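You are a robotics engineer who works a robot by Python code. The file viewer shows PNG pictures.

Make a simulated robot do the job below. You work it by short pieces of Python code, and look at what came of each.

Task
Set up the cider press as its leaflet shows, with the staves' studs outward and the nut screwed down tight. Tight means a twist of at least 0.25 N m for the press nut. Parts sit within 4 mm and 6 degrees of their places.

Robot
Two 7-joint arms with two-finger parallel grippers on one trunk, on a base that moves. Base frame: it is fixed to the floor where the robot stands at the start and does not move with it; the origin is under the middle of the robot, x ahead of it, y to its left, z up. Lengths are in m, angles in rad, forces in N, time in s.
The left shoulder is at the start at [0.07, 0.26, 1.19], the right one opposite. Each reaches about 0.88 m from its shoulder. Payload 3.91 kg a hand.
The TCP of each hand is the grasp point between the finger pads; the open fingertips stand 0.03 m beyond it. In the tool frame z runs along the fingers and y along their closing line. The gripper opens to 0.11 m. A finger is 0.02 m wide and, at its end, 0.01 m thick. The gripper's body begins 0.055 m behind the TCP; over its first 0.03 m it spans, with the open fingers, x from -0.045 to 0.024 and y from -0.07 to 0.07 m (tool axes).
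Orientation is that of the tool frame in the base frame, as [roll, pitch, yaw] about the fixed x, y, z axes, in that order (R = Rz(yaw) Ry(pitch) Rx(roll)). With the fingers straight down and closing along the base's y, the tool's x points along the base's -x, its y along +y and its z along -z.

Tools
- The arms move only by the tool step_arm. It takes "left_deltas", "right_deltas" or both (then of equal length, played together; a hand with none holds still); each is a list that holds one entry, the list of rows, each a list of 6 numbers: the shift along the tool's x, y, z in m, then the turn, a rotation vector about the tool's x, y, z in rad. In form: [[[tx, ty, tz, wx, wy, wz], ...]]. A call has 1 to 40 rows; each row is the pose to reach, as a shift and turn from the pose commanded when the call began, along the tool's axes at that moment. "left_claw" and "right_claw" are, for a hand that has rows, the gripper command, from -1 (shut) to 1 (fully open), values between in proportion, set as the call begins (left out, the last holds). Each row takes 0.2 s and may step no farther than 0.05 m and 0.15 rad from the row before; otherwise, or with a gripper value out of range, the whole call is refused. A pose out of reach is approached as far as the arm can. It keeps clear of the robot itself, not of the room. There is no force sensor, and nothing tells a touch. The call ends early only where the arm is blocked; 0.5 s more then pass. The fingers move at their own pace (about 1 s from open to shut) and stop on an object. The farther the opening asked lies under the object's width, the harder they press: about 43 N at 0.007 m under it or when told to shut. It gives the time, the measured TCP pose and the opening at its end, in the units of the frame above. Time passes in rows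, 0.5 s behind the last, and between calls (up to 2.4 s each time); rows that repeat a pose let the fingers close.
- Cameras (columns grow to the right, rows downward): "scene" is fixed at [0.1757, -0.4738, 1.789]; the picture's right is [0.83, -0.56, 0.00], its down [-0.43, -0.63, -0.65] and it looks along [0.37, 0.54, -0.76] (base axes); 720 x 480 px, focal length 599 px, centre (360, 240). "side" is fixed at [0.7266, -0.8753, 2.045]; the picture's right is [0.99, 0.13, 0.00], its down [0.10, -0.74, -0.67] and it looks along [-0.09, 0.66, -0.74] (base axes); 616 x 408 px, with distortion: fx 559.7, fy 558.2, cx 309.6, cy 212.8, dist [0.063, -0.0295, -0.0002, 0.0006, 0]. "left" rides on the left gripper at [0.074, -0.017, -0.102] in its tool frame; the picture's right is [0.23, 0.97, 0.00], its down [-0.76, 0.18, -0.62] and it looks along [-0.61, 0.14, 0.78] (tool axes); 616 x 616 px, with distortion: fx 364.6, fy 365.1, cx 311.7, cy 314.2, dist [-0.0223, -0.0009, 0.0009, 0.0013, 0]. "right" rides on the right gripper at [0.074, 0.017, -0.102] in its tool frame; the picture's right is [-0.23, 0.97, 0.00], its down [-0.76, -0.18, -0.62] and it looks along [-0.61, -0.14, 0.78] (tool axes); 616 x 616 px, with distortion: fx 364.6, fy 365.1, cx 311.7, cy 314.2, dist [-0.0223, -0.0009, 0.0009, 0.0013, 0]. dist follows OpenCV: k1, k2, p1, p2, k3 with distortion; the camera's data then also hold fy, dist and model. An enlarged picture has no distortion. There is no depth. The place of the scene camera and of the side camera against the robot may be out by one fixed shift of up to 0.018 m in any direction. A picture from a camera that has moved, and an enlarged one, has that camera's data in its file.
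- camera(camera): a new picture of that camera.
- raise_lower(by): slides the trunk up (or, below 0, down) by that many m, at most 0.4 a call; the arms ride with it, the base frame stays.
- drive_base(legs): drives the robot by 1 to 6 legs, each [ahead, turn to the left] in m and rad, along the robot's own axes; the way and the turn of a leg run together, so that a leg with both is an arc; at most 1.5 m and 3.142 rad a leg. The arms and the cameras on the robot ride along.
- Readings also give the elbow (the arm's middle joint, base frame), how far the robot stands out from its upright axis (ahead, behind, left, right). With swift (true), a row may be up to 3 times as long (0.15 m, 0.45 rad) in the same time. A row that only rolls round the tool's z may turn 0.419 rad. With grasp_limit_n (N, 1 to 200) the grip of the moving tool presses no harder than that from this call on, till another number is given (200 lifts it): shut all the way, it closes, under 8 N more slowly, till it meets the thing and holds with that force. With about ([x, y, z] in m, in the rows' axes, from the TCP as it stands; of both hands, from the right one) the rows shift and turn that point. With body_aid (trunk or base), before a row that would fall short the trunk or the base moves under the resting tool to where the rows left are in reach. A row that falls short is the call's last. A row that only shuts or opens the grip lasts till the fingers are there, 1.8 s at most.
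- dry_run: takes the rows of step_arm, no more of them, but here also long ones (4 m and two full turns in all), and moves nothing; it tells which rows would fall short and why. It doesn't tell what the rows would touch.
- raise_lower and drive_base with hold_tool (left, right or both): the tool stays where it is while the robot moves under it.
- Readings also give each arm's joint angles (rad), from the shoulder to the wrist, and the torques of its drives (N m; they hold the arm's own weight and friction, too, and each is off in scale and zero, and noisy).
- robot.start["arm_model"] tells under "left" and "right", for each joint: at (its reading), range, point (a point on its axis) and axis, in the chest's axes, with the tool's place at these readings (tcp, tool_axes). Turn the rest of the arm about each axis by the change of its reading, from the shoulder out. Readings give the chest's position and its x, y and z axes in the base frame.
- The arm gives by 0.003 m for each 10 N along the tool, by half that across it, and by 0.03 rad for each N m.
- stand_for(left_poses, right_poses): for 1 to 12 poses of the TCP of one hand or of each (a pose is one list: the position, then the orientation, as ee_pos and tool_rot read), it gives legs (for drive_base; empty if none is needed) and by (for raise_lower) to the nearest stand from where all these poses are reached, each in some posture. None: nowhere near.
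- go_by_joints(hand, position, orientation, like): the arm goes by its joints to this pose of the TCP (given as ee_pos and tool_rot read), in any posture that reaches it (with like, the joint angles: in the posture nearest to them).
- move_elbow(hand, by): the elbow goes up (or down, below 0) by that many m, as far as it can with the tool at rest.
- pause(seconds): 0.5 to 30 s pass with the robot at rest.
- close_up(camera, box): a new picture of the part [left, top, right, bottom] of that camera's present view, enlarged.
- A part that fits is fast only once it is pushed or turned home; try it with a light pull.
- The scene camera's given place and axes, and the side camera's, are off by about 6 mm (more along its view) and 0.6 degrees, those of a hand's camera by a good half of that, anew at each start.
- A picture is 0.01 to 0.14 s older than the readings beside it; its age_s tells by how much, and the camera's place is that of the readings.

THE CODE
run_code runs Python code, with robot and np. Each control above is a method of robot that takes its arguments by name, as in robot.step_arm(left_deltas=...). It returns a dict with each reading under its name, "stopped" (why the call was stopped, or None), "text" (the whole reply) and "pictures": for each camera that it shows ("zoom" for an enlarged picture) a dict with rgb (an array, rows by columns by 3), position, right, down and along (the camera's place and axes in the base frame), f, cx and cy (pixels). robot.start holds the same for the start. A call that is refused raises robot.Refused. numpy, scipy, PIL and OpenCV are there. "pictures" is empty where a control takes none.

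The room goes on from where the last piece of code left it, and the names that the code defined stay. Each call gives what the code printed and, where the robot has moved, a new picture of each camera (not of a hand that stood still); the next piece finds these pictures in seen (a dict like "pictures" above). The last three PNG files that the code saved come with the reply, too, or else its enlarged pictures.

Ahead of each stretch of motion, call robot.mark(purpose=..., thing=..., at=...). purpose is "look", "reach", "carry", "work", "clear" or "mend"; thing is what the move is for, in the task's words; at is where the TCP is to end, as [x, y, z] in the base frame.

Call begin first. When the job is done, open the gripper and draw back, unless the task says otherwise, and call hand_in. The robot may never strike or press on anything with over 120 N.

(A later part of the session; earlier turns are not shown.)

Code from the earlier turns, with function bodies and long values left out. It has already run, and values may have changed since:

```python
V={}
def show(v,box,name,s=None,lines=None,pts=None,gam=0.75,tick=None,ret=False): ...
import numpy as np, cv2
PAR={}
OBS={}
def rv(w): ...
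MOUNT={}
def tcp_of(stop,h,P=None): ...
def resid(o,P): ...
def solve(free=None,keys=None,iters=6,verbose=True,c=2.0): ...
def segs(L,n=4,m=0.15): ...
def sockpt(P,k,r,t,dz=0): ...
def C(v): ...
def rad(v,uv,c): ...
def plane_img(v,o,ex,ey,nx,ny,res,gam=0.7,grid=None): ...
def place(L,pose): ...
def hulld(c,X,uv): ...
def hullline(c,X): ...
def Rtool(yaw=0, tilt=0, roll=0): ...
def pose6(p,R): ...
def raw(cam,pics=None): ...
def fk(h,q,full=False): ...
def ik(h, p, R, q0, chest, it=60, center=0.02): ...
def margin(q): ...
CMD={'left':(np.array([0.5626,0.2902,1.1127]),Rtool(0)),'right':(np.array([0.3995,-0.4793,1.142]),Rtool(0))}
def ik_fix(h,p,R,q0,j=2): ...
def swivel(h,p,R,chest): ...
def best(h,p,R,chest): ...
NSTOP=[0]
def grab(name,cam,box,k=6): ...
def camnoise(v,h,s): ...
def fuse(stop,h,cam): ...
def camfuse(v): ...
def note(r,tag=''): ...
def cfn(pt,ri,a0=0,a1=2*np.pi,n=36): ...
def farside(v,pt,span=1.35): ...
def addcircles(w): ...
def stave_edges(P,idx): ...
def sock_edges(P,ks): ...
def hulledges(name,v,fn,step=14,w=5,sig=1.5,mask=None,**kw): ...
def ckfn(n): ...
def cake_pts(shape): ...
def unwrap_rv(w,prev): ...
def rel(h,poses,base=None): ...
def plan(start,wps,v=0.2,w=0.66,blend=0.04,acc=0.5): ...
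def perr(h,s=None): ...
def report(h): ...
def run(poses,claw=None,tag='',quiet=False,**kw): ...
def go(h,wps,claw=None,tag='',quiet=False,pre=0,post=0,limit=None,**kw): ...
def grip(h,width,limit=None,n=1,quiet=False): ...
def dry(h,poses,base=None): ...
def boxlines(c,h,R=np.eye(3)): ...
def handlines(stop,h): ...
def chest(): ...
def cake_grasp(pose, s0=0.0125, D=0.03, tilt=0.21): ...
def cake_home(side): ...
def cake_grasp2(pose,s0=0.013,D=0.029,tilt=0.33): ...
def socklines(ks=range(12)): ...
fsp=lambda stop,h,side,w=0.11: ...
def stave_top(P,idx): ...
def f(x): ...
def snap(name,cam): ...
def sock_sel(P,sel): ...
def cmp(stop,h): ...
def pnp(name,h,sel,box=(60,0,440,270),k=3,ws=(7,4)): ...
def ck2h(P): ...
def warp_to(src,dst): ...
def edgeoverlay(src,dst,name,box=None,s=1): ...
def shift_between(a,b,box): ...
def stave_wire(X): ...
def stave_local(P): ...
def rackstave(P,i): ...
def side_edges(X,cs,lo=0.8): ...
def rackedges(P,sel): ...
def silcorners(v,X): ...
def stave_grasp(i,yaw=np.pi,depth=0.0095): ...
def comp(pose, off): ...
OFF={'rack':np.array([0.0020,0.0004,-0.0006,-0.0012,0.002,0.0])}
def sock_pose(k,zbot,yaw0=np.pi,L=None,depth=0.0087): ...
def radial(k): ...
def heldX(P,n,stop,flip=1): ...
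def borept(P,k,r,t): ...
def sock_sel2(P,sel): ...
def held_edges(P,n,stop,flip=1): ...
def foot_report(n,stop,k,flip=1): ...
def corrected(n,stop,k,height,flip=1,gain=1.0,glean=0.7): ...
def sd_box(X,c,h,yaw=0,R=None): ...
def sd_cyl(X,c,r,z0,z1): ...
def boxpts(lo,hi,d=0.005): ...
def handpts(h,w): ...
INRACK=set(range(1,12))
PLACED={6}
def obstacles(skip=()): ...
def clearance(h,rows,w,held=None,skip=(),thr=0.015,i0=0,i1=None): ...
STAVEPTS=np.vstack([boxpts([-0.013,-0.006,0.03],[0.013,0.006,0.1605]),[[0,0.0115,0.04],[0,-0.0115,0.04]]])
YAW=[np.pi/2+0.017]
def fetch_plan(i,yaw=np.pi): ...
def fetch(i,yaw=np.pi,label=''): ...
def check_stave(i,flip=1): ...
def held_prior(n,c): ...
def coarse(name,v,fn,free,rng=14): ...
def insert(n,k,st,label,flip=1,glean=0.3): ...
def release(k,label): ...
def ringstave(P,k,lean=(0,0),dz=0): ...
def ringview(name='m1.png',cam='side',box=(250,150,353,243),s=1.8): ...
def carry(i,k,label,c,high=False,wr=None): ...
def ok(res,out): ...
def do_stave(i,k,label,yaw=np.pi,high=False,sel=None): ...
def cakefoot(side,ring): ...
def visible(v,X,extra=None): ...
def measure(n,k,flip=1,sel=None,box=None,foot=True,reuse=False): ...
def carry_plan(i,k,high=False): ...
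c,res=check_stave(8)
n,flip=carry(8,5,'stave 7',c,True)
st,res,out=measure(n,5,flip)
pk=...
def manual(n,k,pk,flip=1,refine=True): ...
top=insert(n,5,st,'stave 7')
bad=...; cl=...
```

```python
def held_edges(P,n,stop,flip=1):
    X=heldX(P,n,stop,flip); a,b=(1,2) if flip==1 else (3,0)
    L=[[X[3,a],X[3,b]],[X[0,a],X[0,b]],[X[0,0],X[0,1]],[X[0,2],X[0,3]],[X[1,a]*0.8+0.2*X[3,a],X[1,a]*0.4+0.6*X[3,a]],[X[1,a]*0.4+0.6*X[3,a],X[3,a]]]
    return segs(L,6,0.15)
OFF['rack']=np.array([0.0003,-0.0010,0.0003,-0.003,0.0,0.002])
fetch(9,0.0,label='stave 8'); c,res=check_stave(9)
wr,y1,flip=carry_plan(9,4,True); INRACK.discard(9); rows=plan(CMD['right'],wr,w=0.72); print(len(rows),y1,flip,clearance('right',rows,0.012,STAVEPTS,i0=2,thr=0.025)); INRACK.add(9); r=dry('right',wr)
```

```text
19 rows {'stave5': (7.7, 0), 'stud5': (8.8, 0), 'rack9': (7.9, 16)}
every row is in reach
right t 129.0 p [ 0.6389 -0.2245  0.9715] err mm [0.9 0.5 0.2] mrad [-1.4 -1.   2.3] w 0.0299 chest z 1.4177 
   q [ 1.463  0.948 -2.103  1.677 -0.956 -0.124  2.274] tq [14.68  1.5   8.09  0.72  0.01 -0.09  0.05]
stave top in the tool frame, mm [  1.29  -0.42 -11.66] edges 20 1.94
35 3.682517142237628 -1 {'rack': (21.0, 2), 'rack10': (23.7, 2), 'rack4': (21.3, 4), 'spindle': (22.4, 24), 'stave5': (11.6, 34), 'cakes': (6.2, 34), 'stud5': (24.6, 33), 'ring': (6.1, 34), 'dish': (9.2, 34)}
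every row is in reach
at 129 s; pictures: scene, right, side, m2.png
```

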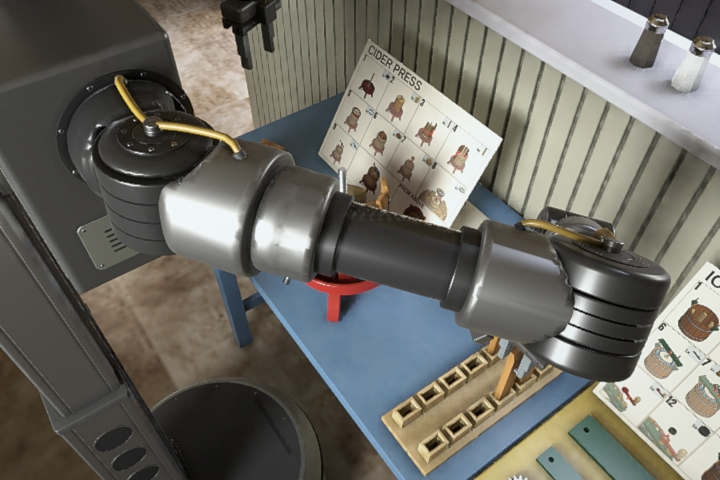

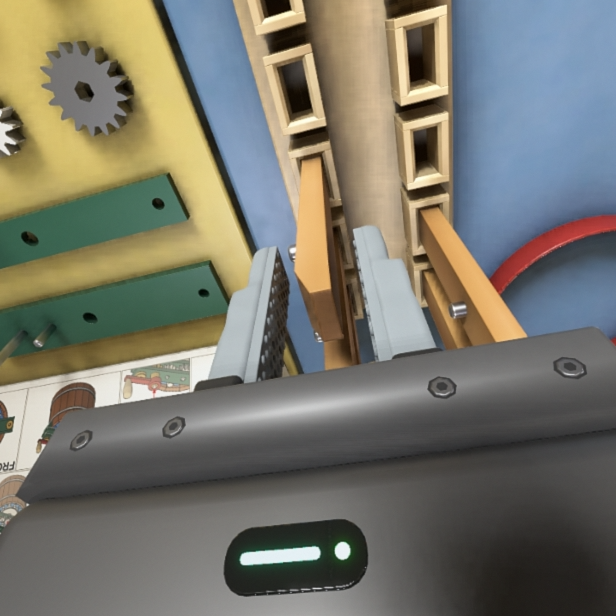

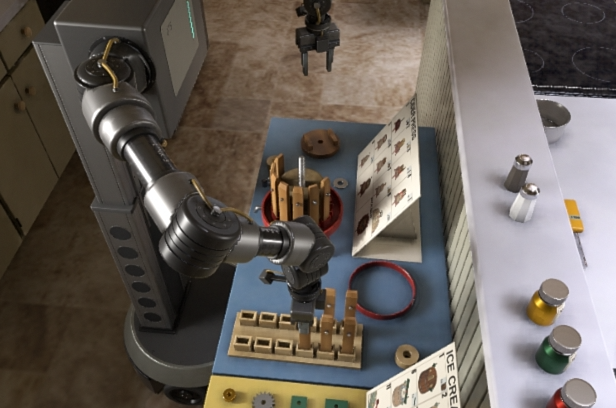

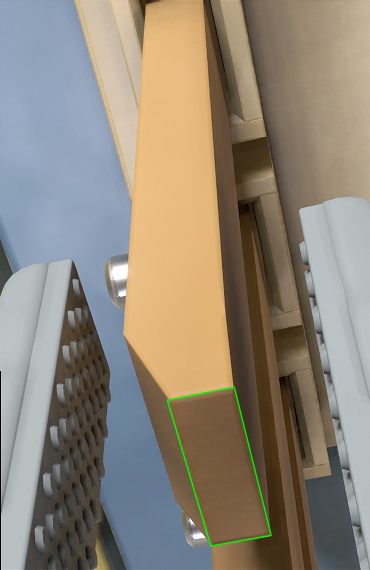

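```python
def fixc(c):
    p,R=tcp_of(NSTOP[0],'right'); z=0.6*(p[2]-PAR['rack'][2])+0.4*c[2]; cam=MOUNT['right'][0]+PAR['cam','right'][:3]
    return cam+(c-cam)*(z-cam[2])/(c[2]-cam[2])
c=fixc(c); print(c)
OFF['ring']=np.array([-0.0004,-0.001,0.0,-0.003,0.0,0.0])
n,flip=carry(9,4,'stave 8',c,True); st,res,out=measure(n,4,flip)
```

```text
[ 0.0002 -0.0006 -0.0103]
35 rows {'stave5': (11.8, 34), 'cakes': (6.5, 34), 'ring': (6.1, 34), 'dish': (9.2, 34)}
every row is in reach
width 0.0109
right t 137.1 p [0.537  0.2382 1.0697] err mm [-0.9  0.4 -0.1] mrad [-0.1 -1.8  4.1] w 0.0109 chest z 1.4148 
   q [ 1.719 -0.197 -2.047  1.901 -1.045 -0.019 -0.037] tq [15.58  0.94  8.42 -0.03  0.13 -0.13  0.09]
{'sock': (88, 0.7), 'held': (31, 0.21)} shift (array([-4., -5.]), 1) held [ 0.0003  0.     -0.0101  0.0002 -0.0003  0.0001]
59 right read [0.2 1.4 0. ] [ 0.4 -0.4  2.4] cam [ 0.5 -0.6 -0.6] [ 0.4 -0.   1.2] cmd (array([1.1, 1. , 0.1]), array([ 0.5,  1.4, -1.7]))
foot - socket mm: radial 0.62 tangential 0.31 height 8.28 | lean mrad radial -1.6 tang 2.1 | yaw mrad 1.6
at 137 s; pictures: scene, right, side, m1.png
```

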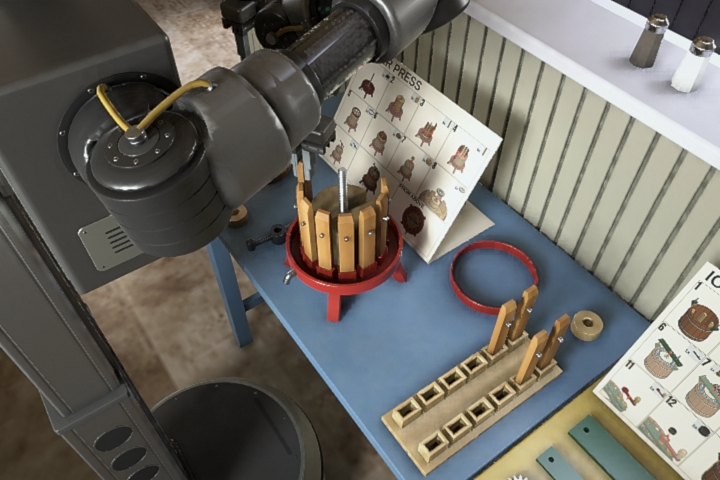

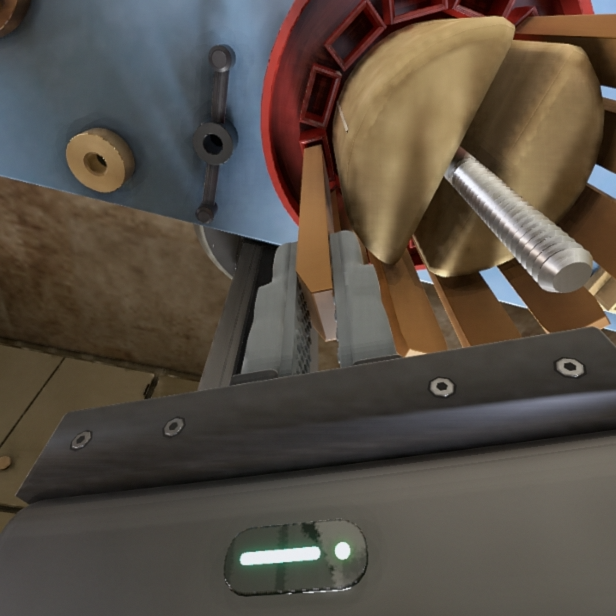

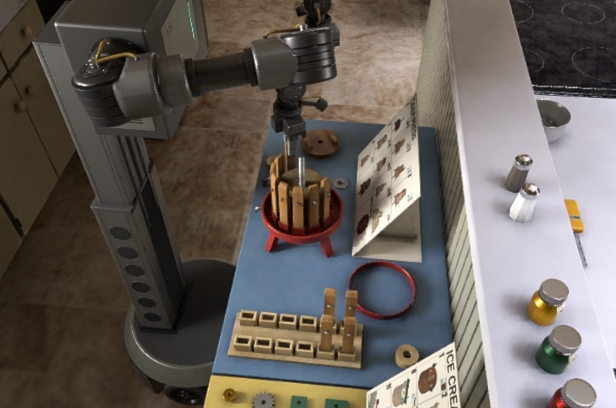

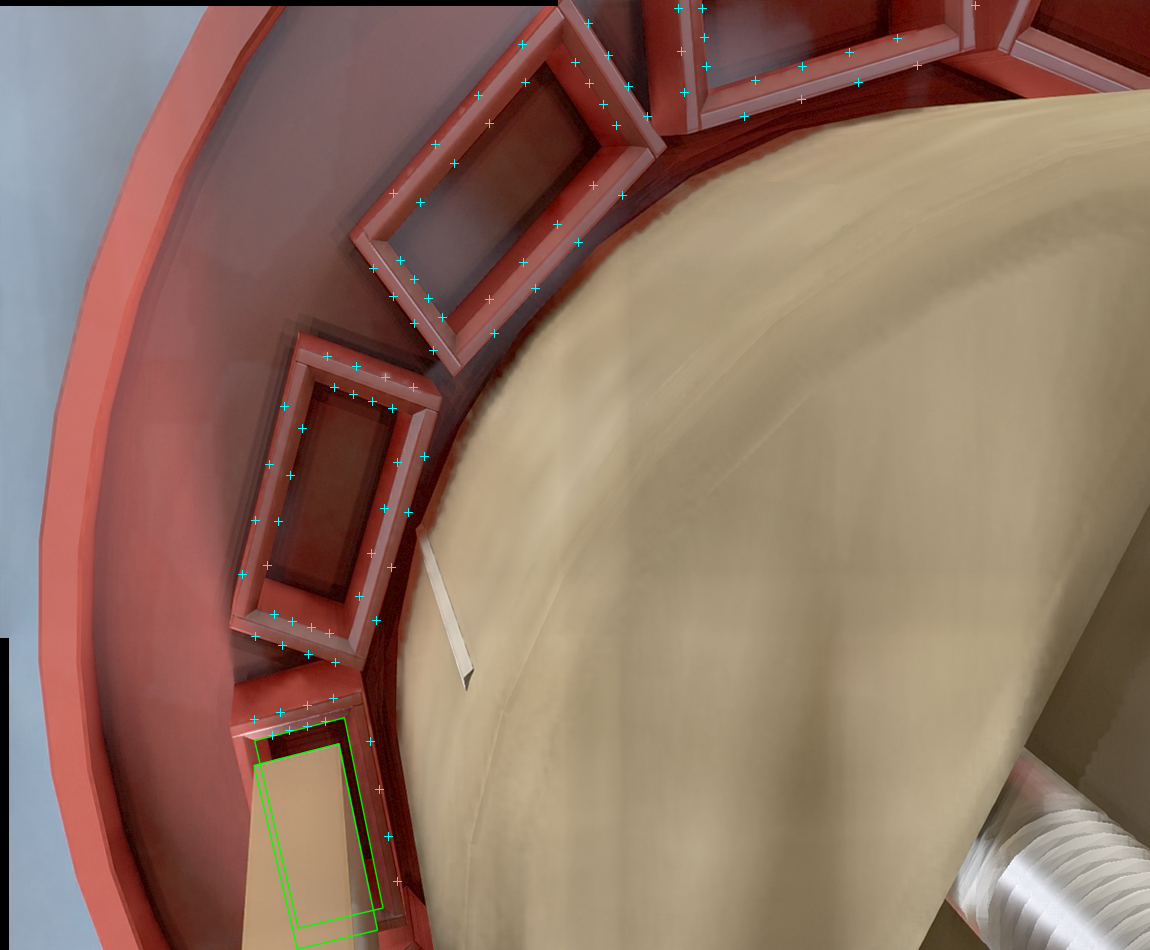

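```python
top=insert(n,4,st,'stave 8',flip)
print(top)
if top<1.0495: release(4,'stave 8')
print(PLACED, INRACK, YAW)
```

```text
foot - socket mm: radial 0.62 tangential 0.31 height 8.28 | lean mrad radial -1.6 tang 2.1 | yaw mrad 1.6
right t 139.1 p [0.5395 0.2377 1.0366] err mm [1.  0.2 1.6] mrad [-1.2 -0.8  3.2] w 0.0109 chest z 1.4148 
   q [ 1.634 -0.206 -2.084  1.836 -1.045 -0.073 -0.087] tq [13.8   0.38  7.03 -0.11  0.2  -0.47  0.07]
stave top z 1.0467 (seated 1.0465)
1.0466653951789384
{4, 5, 6, 7, 8, 9, 10, 11} {4, 5, 10, 11} [np.float64(3.682517142237628)]
at 140 s; pictures: scene, right, side
```

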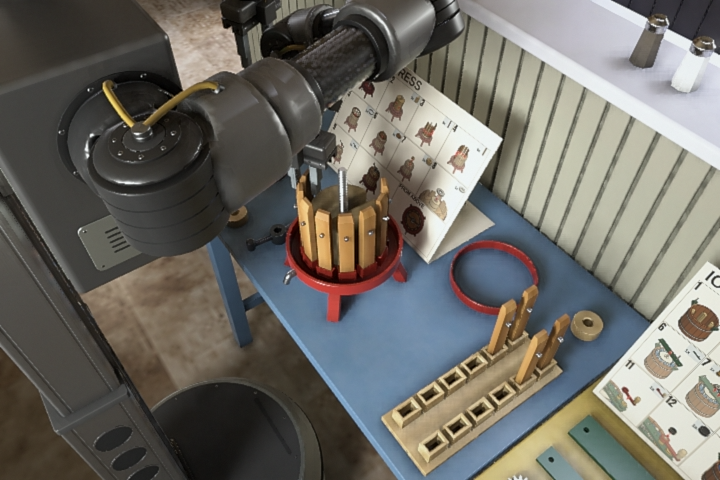

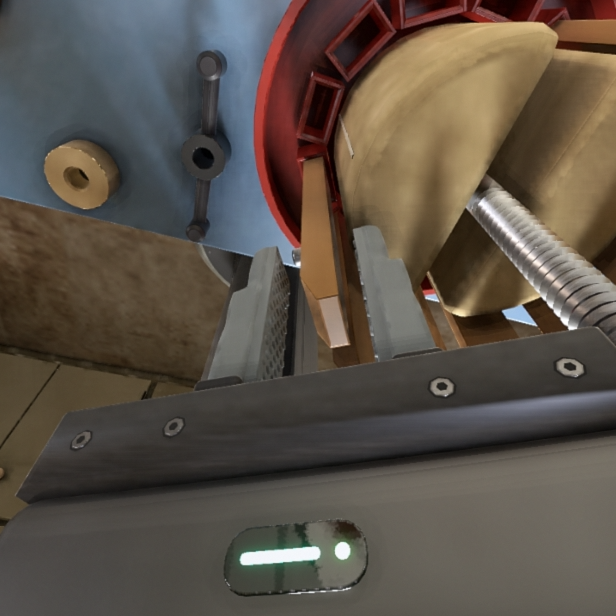

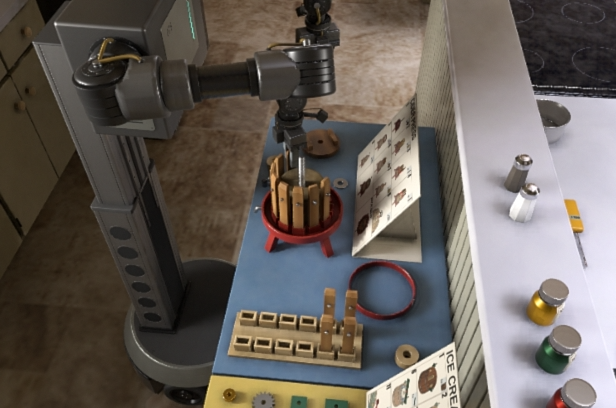

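```python
import inspect
n,flip,st=do_stave(4,0,'stave 9',yaw=np.pi,high=False)
print(PLACED,INRACK)
```

```text
20 rows {'stave4': (8.8, 0), 'stud4': (6.8, 0), 'rack4': (7.9, 17)}
every row is in reach
right t 145.0 p [ 0.6869 -0.1534  0.9737] err mm [0.3 0.5 2.4] mrad [-7.6 -1.1  0.7] w 0.0302 chest z 1.414 
   q [ 1.499  0.728 -2.135  1.585 -0.963 -0.065 -0.717] tq [16.62  0.77  8.17  0.19  0.17 -0.09  0.1 ]
stave top in the tool frame, mm [-0.39 -0.12 -7.42] edges 20 3.39
16 rows {'cakes': (6.0, 15), 'ring': (6.1, 15), 'stave11': (12.8, 15), 'dish': (9.2, 15)}
every row is in reach
width 0.0108
right t 149.5 p [0.6526 0.1758 1.0717] err mm [-0.9  1.2  1.9] mrad [1.  1.7 2.9] w 0.0108 chest z 1.4145 
   q [ 1.698  0.016 -2.07   1.665 -1.061  0.084 -1.504] tq [18.5  -0.16  8.99 -0.97  0.02  0.08  0.09]
{'sock': (109, 0.52), 'held': (34, 0.37)} shift (array([-2.,  6.]), 1) held [ 0.0001 -0.0004 -0.0072 -0.0004  0.0019  0.0022]
64 right read [-1.4  0.5  0.8] [ 1.4  0.  -0.3] cam [ 0.4 -1.4 -1.2] [-2.3  0.7  1. ] cmd (array([-0.5, -0.7, -1.2]), array([ 0.4, -1.6, -3.2]))
foot - socket mm: radial 0.31 tangential 2.98 height 6.71 | lean mrad radial 1.2 tang -4.5 | yaw mrad 1.0
foot - socket mm: radial 0.31 tangential 2.98 height 6.71 | lean mrad radial 1.2 tang -4.5 | yaw mrad 1.0
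right t 151.6 p [0.6536 0.1728 1.0386] err mm [0.4 1.  2. ] mrad [-4.6 -4.3  4.6] w 0.0108 chest z 1.4153 
   q [ 1.635  0.005 -2.105  1.623 -1.037  0.037 -1.532] tq [16.3   0.97  6.22 -0.78  0.21 -0.19  0.04]
stave top z 1.0458 (seated 1.0465)
released
{0, 4, 5, 6, 7, 8, 9, 10, 11} {5, 10, 11}
at 153 s; pictures: scene, right, side, m2.png, m1.png
```

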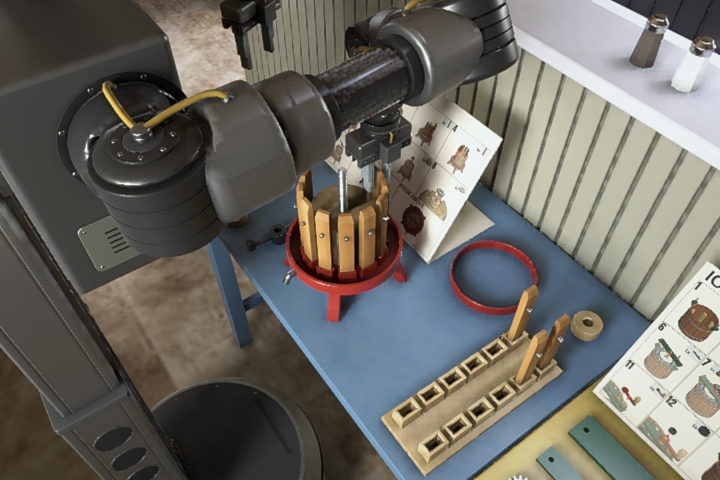

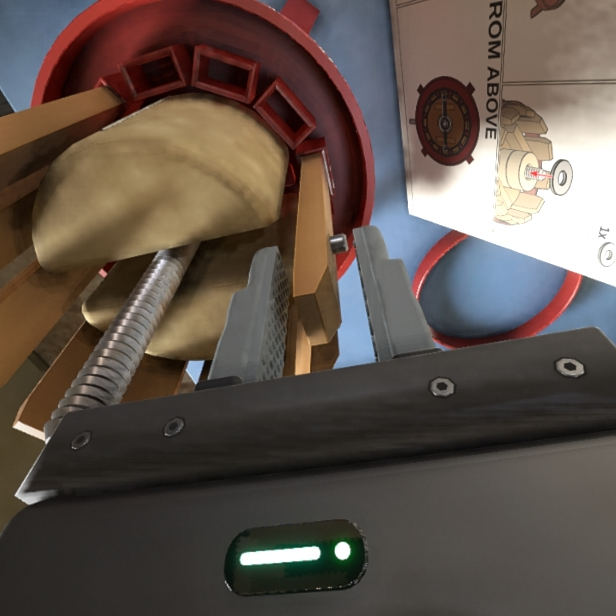

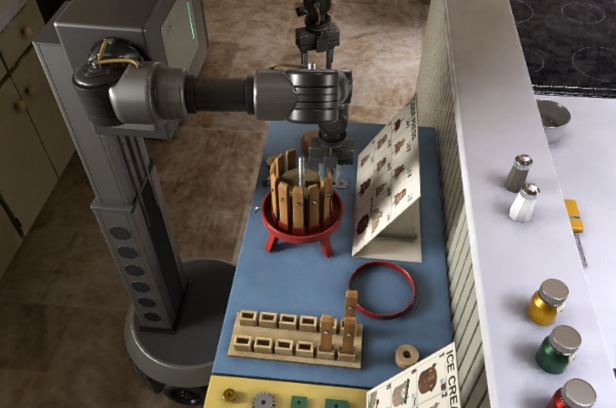

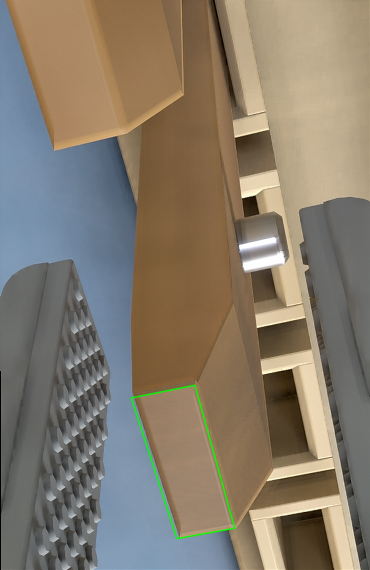

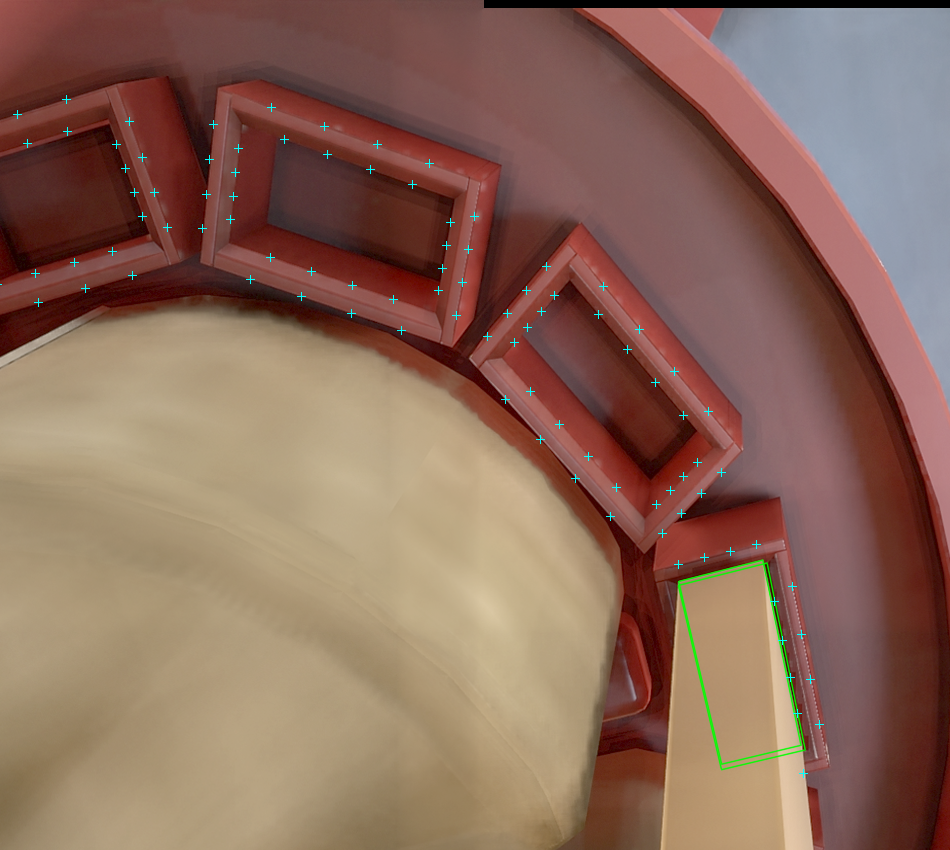

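```python
n,flip,st=do_stave(5,1,'stave 10',yaw=np.pi,high=False)
print(PLACED,INRACK)
```

```text
19 rows {'stave0': (8.9, 0), 'stud0': (8.1, 0), 'stave11': (12.7, 2), 'rack5': (7.9, 16)}
every row is in reach
right t 156.7 p [ 0.7374 -0.1537  0.9724] err mm [ 0.8 -0.8  1.1] mrad [-3.6  1.   1.7] w 0.0298 chest z 1.4141 
   q [ 1.489  0.623 -2.14   1.344 -0.955  0.066 -0.812] tq [18.29  0.18  7.69 -0.62  0.18 -0.17  0.09]
stave top in the tool frame, mm [  0.86  -0.52 -11.83] edges 13 0.8
20 rows {'stave0': (11.1, 19), 'cakes': (6.6, 19), 'ring': (6.1, 19), 'dish': (9.2, 19)}
every row is in reach
width 0.0112
right t 162.0 p [0.6436 0.212  1.0694] err mm [ 0.4  1.  -0.4] mrad [-3.9 -2.4  1.3] w 0.0112 chest z 1.4125 
   q [ 1.744 -0.103 -2.136  1.63  -0.979  0.138 -1.941] tq [17.77  0.62  8.06 -1.14  0.14 -0.06  0.04]
{'sock': (89, 0.7), 'held': (31, 0.95)} shift (array([2., 2.]), 0.995) held [ 0.0006 -0.0001 -0.0121 -0.0007 -0.0039  0.0036]
69 right read [-0.4  0.3  0.4] [-0.7 -0.6 -0.2] cam [ 0.7 -0.7 -1.1] [ 0.1 -0.3 -1. ] cmd (array([-0.8, -0.7,  0.7]), array([ 3.2,  1.8, -1.5]))
foot - socket mm: radial 2.11 tangential -0.38 height 9.64 | lean mrad radial -2.1 tang 5.0 | yaw mrad -2.2
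foot - socket mm: radial 2.11 tangential -0.38 height 9.64 | lean mrad radial -2.1 tang 5.0 | yaw mrad -2.2
right t 164.0 p [0.6404 0.2107 1.0366] err mm [-1.   0.6  3. ] mrad [-1.8 -8.8 -0.3] w 0.0112 chest z 1.4121 
   q [ 1.679 -0.115 -2.173  1.595 -0.953  0.084 -1.958] tq [13.83  0.07  4.74  0.    0.04  0.29  0.05]
stave top z 1.0487 (seated 1.0465)
released
{0, 1, 4, 5, 6, 7, 8, 9, 10, 11} {10, 11}
at 165 s; pictures: scene, right, side, m2.png, m1.png
```

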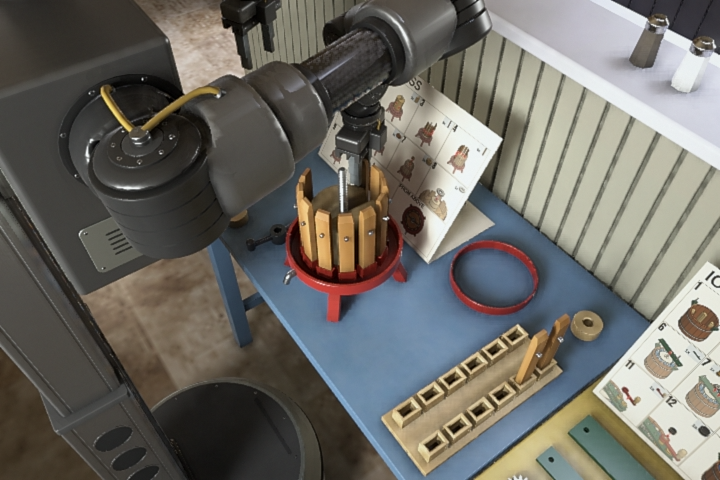

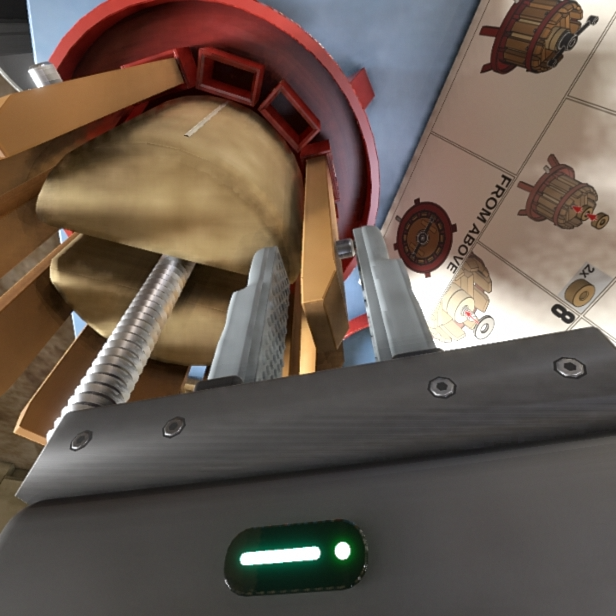

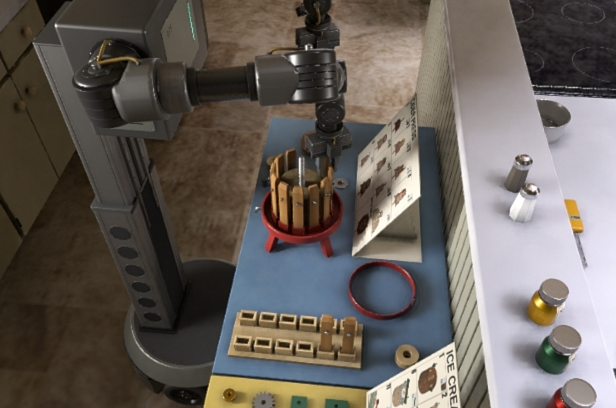

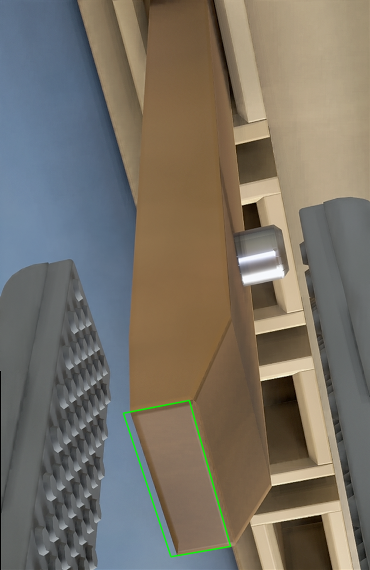

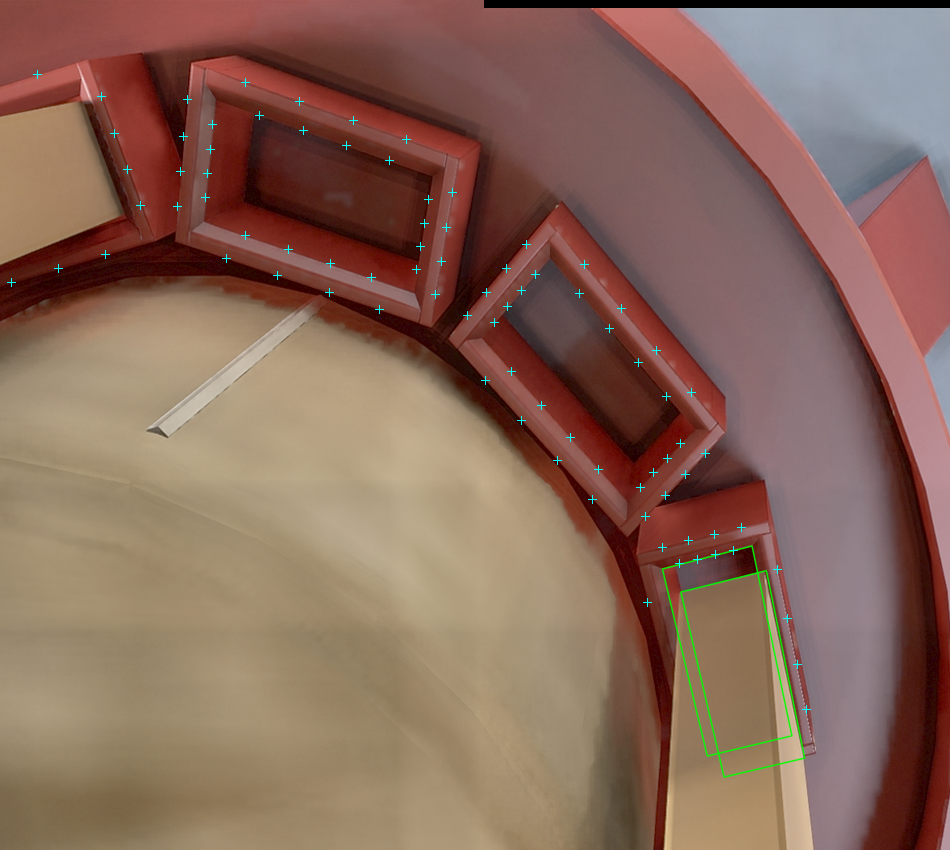

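```python
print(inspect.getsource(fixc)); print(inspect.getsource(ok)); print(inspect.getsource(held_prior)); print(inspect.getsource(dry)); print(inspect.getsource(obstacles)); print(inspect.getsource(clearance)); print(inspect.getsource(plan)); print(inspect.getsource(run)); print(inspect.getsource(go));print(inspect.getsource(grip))
wr,rows,cl,bad,y1=fetch_plan(10,np.pi); print(len(rows),cl,bad)
sv=CMD['right']; sy=YAW[0]
for k,i in ((2,10),(3,11)):
    G=comp(stave_grasp(i,np.pi),OFF['rack'])
    for high in (False,True):
        CMD['right']=G; YAW[0]=np.pi+PAR['rack'][3]
        w2,y2,fl=carry_plan(i,k,high); rws=plan(G,w2,w=0.72)
        INRACK.discard(i); c2=clearance('right',rws,0.012,STAVEPTS,i0=2); INRACK.add(i)
        print(k,high,len(rws),round(y2,2),c2)
CMD['right']=sv; YAW[0]=sy
```

```text
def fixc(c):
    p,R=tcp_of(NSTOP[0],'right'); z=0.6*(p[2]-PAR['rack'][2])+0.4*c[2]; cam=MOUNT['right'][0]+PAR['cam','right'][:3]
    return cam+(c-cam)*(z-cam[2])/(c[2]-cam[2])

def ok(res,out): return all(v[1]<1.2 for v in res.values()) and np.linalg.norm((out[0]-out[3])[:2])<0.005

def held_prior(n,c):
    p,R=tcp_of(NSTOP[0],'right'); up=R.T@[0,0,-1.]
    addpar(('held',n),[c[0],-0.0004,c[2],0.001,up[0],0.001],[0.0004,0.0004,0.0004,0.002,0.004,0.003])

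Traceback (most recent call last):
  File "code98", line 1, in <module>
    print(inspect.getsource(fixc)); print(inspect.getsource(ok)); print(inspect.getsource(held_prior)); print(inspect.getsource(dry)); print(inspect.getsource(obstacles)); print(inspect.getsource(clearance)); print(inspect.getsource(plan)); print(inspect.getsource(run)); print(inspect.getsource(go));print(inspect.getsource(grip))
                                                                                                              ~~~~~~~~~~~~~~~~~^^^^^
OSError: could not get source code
at 165 s; pictures: none, as the robot has not moved
```

```python
wr,rows,cl,bad,y1=fetch_plan(10,np.pi); print(len(rows),cl,bad)
sv=CMD['right']; sy=YAW[0]
for k,i in ((2,10),(3,11)):
    G=comp(stave_grasp(i,np.pi),OFF['rack'])
    for high in (False,True):
        CMD['right']=G; YAW[0]=np.pi+PAR['rack'][3]
        w2,y2,fl=carry_plan(i,k,high); rws=plan(G,w2,w=0.72)
        INRACK.discard(i); c2=clearance('right',rws,0.012,STAVEPTS,i0=2); INRACK.add(i)
        print(k,high,len(rws),round(y2,2),c2)
CMD['right']=sv; YAW[0]=sy
```

```text
## edges (name, v, fn, w=5, sig=1.5, keep=None, minmag=2.5, mask=None, blur=0.8) 

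## solve (free=None, keys=None, iters=6, verbose=True, c=2.0) 

## addpar (n, v, s) 

## circ (c, r, n=48, a0=0, a1=6.283185307179586) 

## tcp_of (stop, h, P=None) 

24 {'stave1': (7.8, 0), 'stud1': (5.2, 0), 'rack10': (7.9, 21)} {'stud1': (5.2, 0)}
2 False 23 5.78 {'stave1': (11.7, 22), 'cakes': (6.9, 22), 'ring': (6.1, 22), 'dish': (9.2, 22)}
2 True 28 5.78 {'stave1': (11.4, 21), 'cakes': (6.9, 27), 'ring': (6.1, 27), 'dish': (9.2, 27)}
3 False 27 6.3 {'cakes': (6.9, 26), 'ring': (6.2, 26), 'stave4': (11.9, 26), 'dish': (9.3, 26)}
3 True 31 6.3 {'stave4': (11.9, 30), 'cakes': (6.9, 30), 'ring': (6.2, 30), 'dish': (9.3, 30)}
at 165 s; pictures: none, as the robot has not moved
```

```python
def fetch_plan(i,yaw=np.pi):
    p,R=CMD['right']; G=comp(stave_grasp(i,yaw),OFF['rack']); y0=YAW[0]; y1=yaw+PAR['rack'][3]
    for zt in (1.098,1.115,1.138):
        up=np.array([p[0],p[1],zt]); pre=G[0]+[0,0,0.075]
        m1=up+(pre-up)*0.4; m1[2]=zt; m2=up+(pre-up)*0.72; m2[2]=0.5*(zt+pre[2])+0.005
        for m in (m1,m2):
            if m[1]<0.05: m[0]=max(m[0],0.545)
        wr=[(up,R,0.12,0.014),(m1,Rtool(y0+0.42*(y1-y0)),0.22,0.05),(m2,Rtool(y0+0.78*(y1-y0)),0.22,0.05),(pre,G[1],0.18,0.025),(G[0],G[1],0.08)]
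        rows=plan(CMD['right'],wr,w=0.72); cl=clearance('right',rows,0.03)
        bad={k:v for k,v in cl.items() if v[0]<(12 if k=='spindle' and v[1]>1 else (3 if v[1]==0 else 6))}
        if not bad: break
    return wr,rows,cl,bad,y1
def do_stave(i,k,label,yaw=np.pi,high=False,sel=None):
    fetch(i,yaw,label=label); c,res=check_stave(i); c=fixc(c); print('fixed',np.round(1000*c,2))
    if abs(c[0])>0.004 or abs(c[1])>0.005 or res>5: raise RuntimeError('stave not where expected')
    n,flip=carry(i,k,label,c,high); st,res,out=measure(n,k,flip,sel)
    if ok(res,out):
        top=insert(n,k,st,label,flip)
        if top<1.0495: release(k,label); print('released')
    return n,flip,st
n,flip,st=do_stave(10,2,'stave 11',yaw=np.pi,high=False)
print(PLACED,INRACK)
```

```text
22 rows {'stave1': (7.4, 2), 'stud1': (5.2, 0), 'stave0': (14.7, 2), 'rack10': (7.9, 19)}
every row is in reach
right t 170.2 p [ 0.6903 -0.2225  0.9734] err mm [2.3 1.4 2.1] mrad [-1.4 -1.  -2.3] w 0.0298 chest z 1.4112 
   q [ 1.513  0.836 -2.164  1.499 -0.93   0.003 -0.894] tq [16.76  0.47  7.68  0.09  0.12 -0.13  0.09]
stave top in the tool frame, mm [-1.13 -0.08 -8.03] edges 20 3.68
fixed [-0.89 -0.03 -8.33]
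23 rows {'cakes': (6.9, 22), 'ring': (6.1, 22), 'stave1': (12.7, 22), 'dish': (9.2, 22)}
every row is in reach
width 0.0108
right t 176.4 p [0.6152 0.2399 1.0689] err mm [ 1.8  0.1 -0.9] mrad [-3.4 -2.   1.7] w 0.0108 chest z 1.4135 
   q [ 1.747 -0.178 -2.124  1.662 -0.974  0.12  -2.361] tq [16.9   1.29  8.05 -1.06  0.16 -0.12  0.06]
{'sock': (59, 0.59), 'held': (35, 0.34)} shift (array([ 3., 12.]), 0.995) held [-0.0004 -0.0004 -0.0079 -0.0004 -0.0012  0.0014]
74 right read [ 1.4 -0.2 -0. ] [-0.4 -1.   0.6] cam [ 0.7 -0.9  0.3] [-0.5 -0.8 -0.7] cmd (array([-0.4, -0.3,  0.8]), array([ 3. ,  1.1, -1. ]))
foot - socket mm: radial 1.31 tangential 0.28 height 5.41 | lean mrad radial -0.9 tang 2.2 | yaw mrad -0.3
foot - socket mm: radial 1.31 tangential 0.28 height 5.41 | lean mrad radial -0.9 tang 2.2 | yaw mrad -0.3
right t 178.3 p [0.6133 0.239  1.0388] err mm [0.2 0.5 0.9] mrad [-1.8 -3.7  0.4] w 0.0108 chest z 1.4136 
   q [ 1.684 -0.19  -2.164  1.62  -0.951  0.08  -2.384] tq [16.84  0.14  7.5  -0.5   0.21 -0.18  0.03]
stave top z 1.0467 (seated 1.0465)
released
{0, 1, 2, 4, 5, 6, 7, 8, 9, 10, 11} {11}
at 179 s; pictures: scene, right, side, m2.png, m1.png
```

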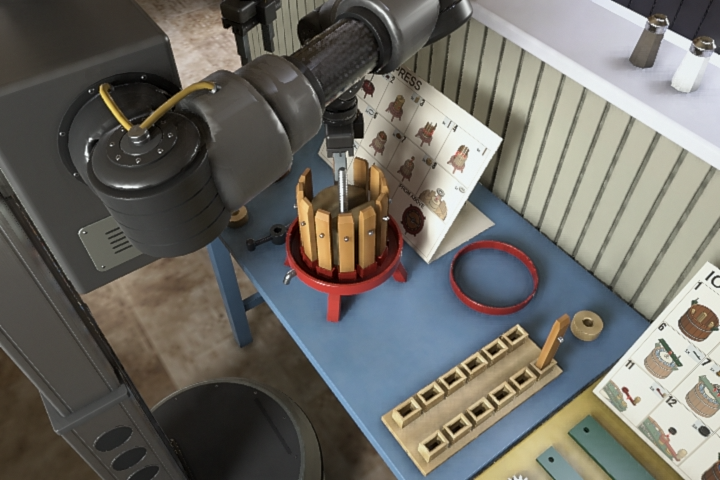

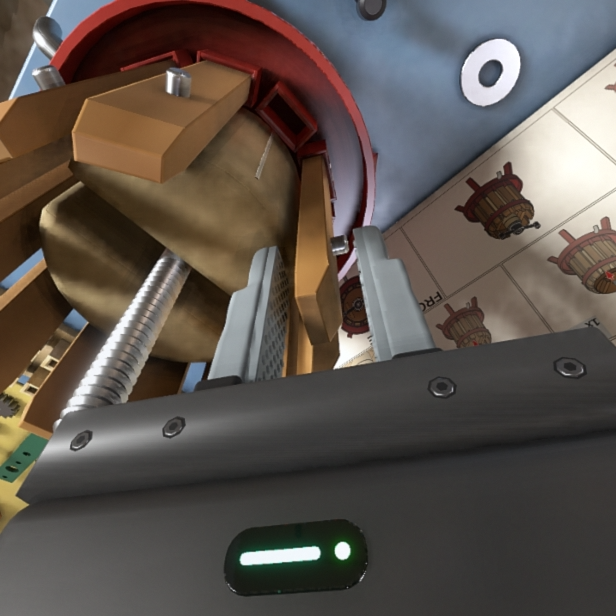

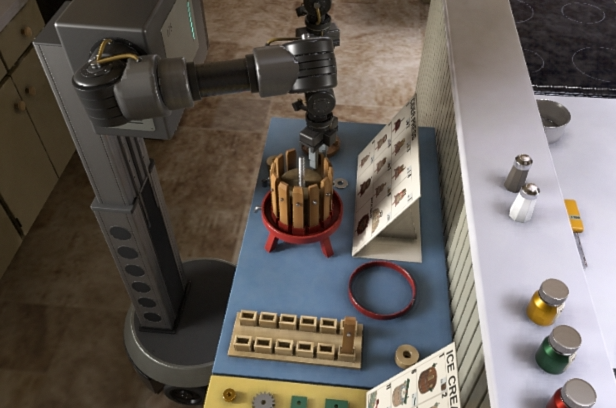

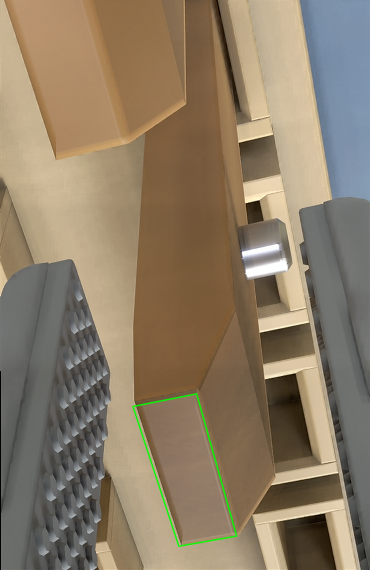

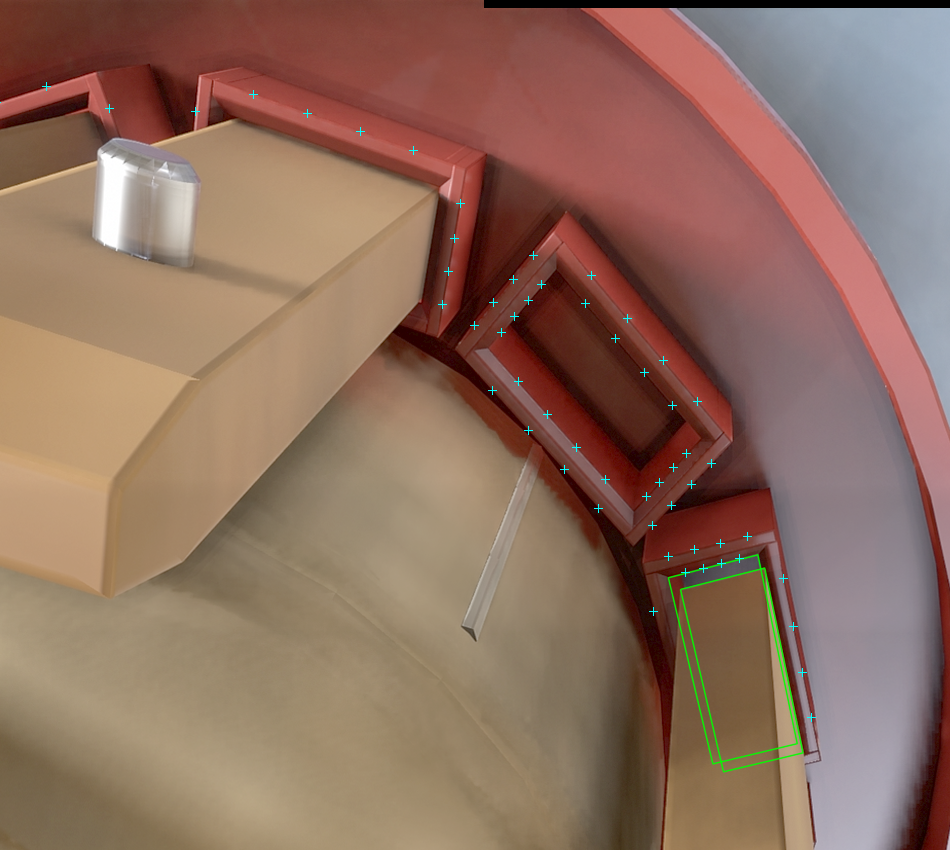

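```python
am=robot.start['arm_model']['right']
print({k:(v if k in('range',) else None) for k,v in am.items()})
i=11;k=3
fetch(i,np.pi,label='stave 12'); c,res=check_stave(i); c=fixc(c); print('fixed',np.round(1000*c,2))
for high in (False,True):
    w2,y2,fl=carry_plan(i,k,high); r=dry('right',w2)
```

```text
{'at': None, 'range': [[-1.15192, 2.96706], [-0.40143, 2.56563], [-2.56563, 2.56563], [0.03491, 2.51327], [-1.46608, 1.46608], [-2.00713, 2.00713], [-3.00197, 3.00197]], 'point': None, 'axis': None, 'slides': None, 'tcp': None, 'tool_axes': None}
26 rows {'stave2': (8.5, 2), 'stud2': (9.4, 0), 'rack11': (7.9, 23)}
every row is in reach
right t 184.8 p [ 0.7392 -0.222   0.9731] err mm [1.2 0.9 1.8] mrad [-1.4 -1.   0.7] w 0.0301 chest z 1.4172 
   q [ 1.478  0.714 -2.154  1.246 -0.934  0.126 -0.977] tq [18.37  1.23  7.53 -1.02  0.16 -0.14  0.1 ]
stave top in the tool frame, mm [  0.69   0.52 -11.44] edges 12 0.8
fixed [-0.84  0.23 -9.54]
every row is in reach
every row is in reach
at 185 s; pictures: scene, right, side, m2.png
```

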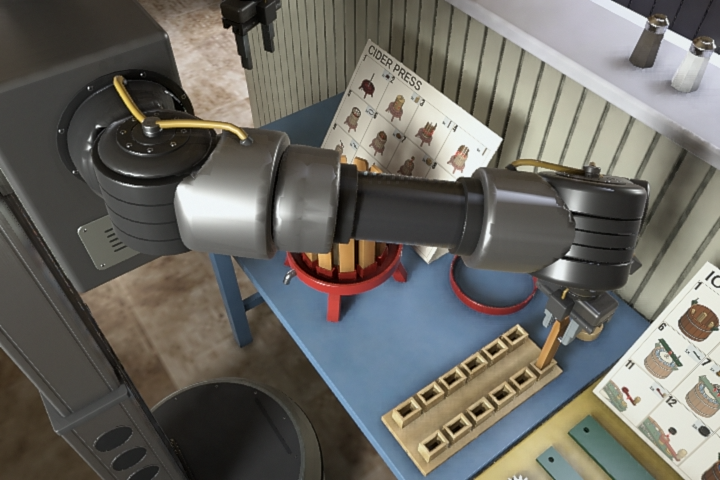

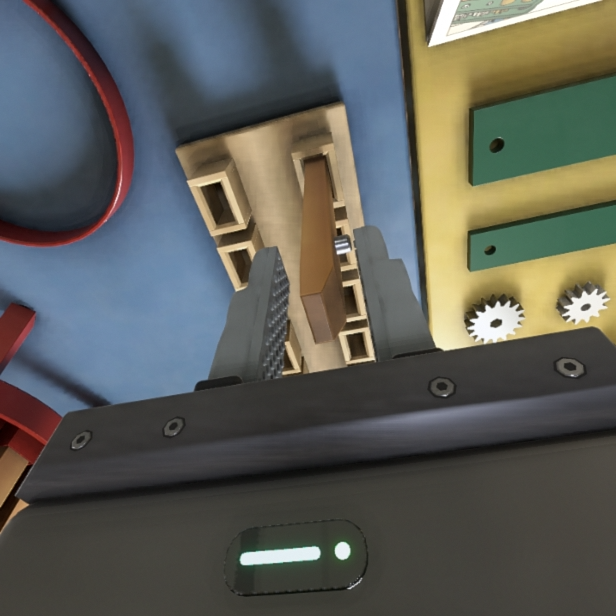

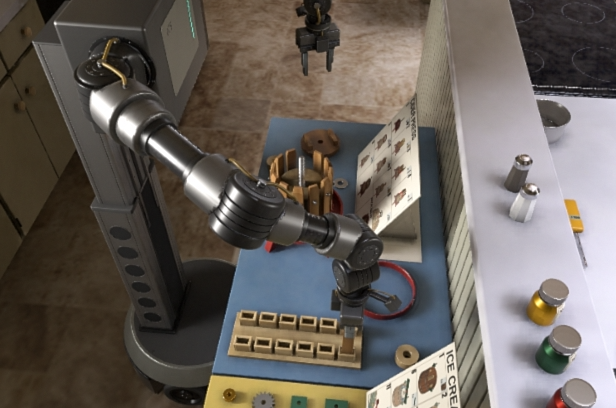

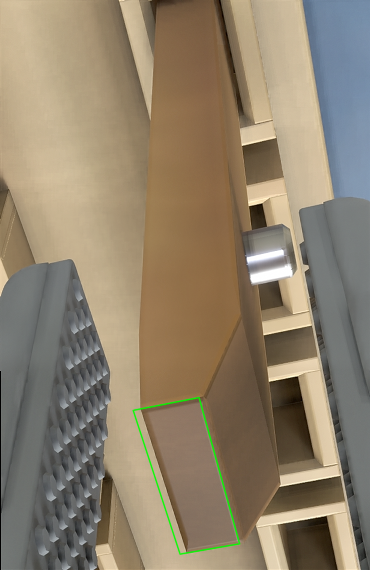

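```python
cam=MOUNT['right'][0]+PAR['cam','right'][:3]; c=cam+(c-cam)*(-0.0084-cam[2])/(c[2]-cam[2]); print(np.round(1000*c,2))
n,flip=carry(11,3,'stave 12',c,False); st,res,out=measure(n,3,flip)
```

```text
[-1.75  0.06 -8.4 ]
27 rows {'stave4': (10.1, 26), 'cakes': (6.8, 26), 'ring': (6.2, 26), 'stave2': (12.9, 26), 'dish': (9.3, 26)}
every row is in reach
width 0.011
right t 191.5 p [0.5752 0.2491 1.0692] err mm [ 1.1  0.3 -0.6] mrad [-1.4 -1.   1.3] w 0.011 chest z 1.4129 
   q [ 1.801 -0.244 -2.168  1.772 -0.89   0.098 -2.73 ] tq [15.68  1.76  7.71 -0.87  0.03 -0.12  0.11]
{'sock': (29, 1.17), 'held': (36, 0.96)} shift (array([-13.,  12.]), 0.99) held [-0.0015 -0.0002 -0.0083 -0.0033  0.0004 -0.0009]
79 right read [ 1.1 -1.7  0.2] [-0.3 -0.7  0.3] cam [ 0.9 -1.5 -0.4] [-2.5 -0.6  1.7] cmd (array([-0. , -2. ,  0.8]), array([ 1.1,  0.2, -1. ]))
foot - socket mm: radial 3.54 tangential 0.06 height 5.78 | lean mrad radial -5.2 tang -0.1 | yaw mrad 1.9
at 192 s; pictures: scene, right, side, m1.png
```

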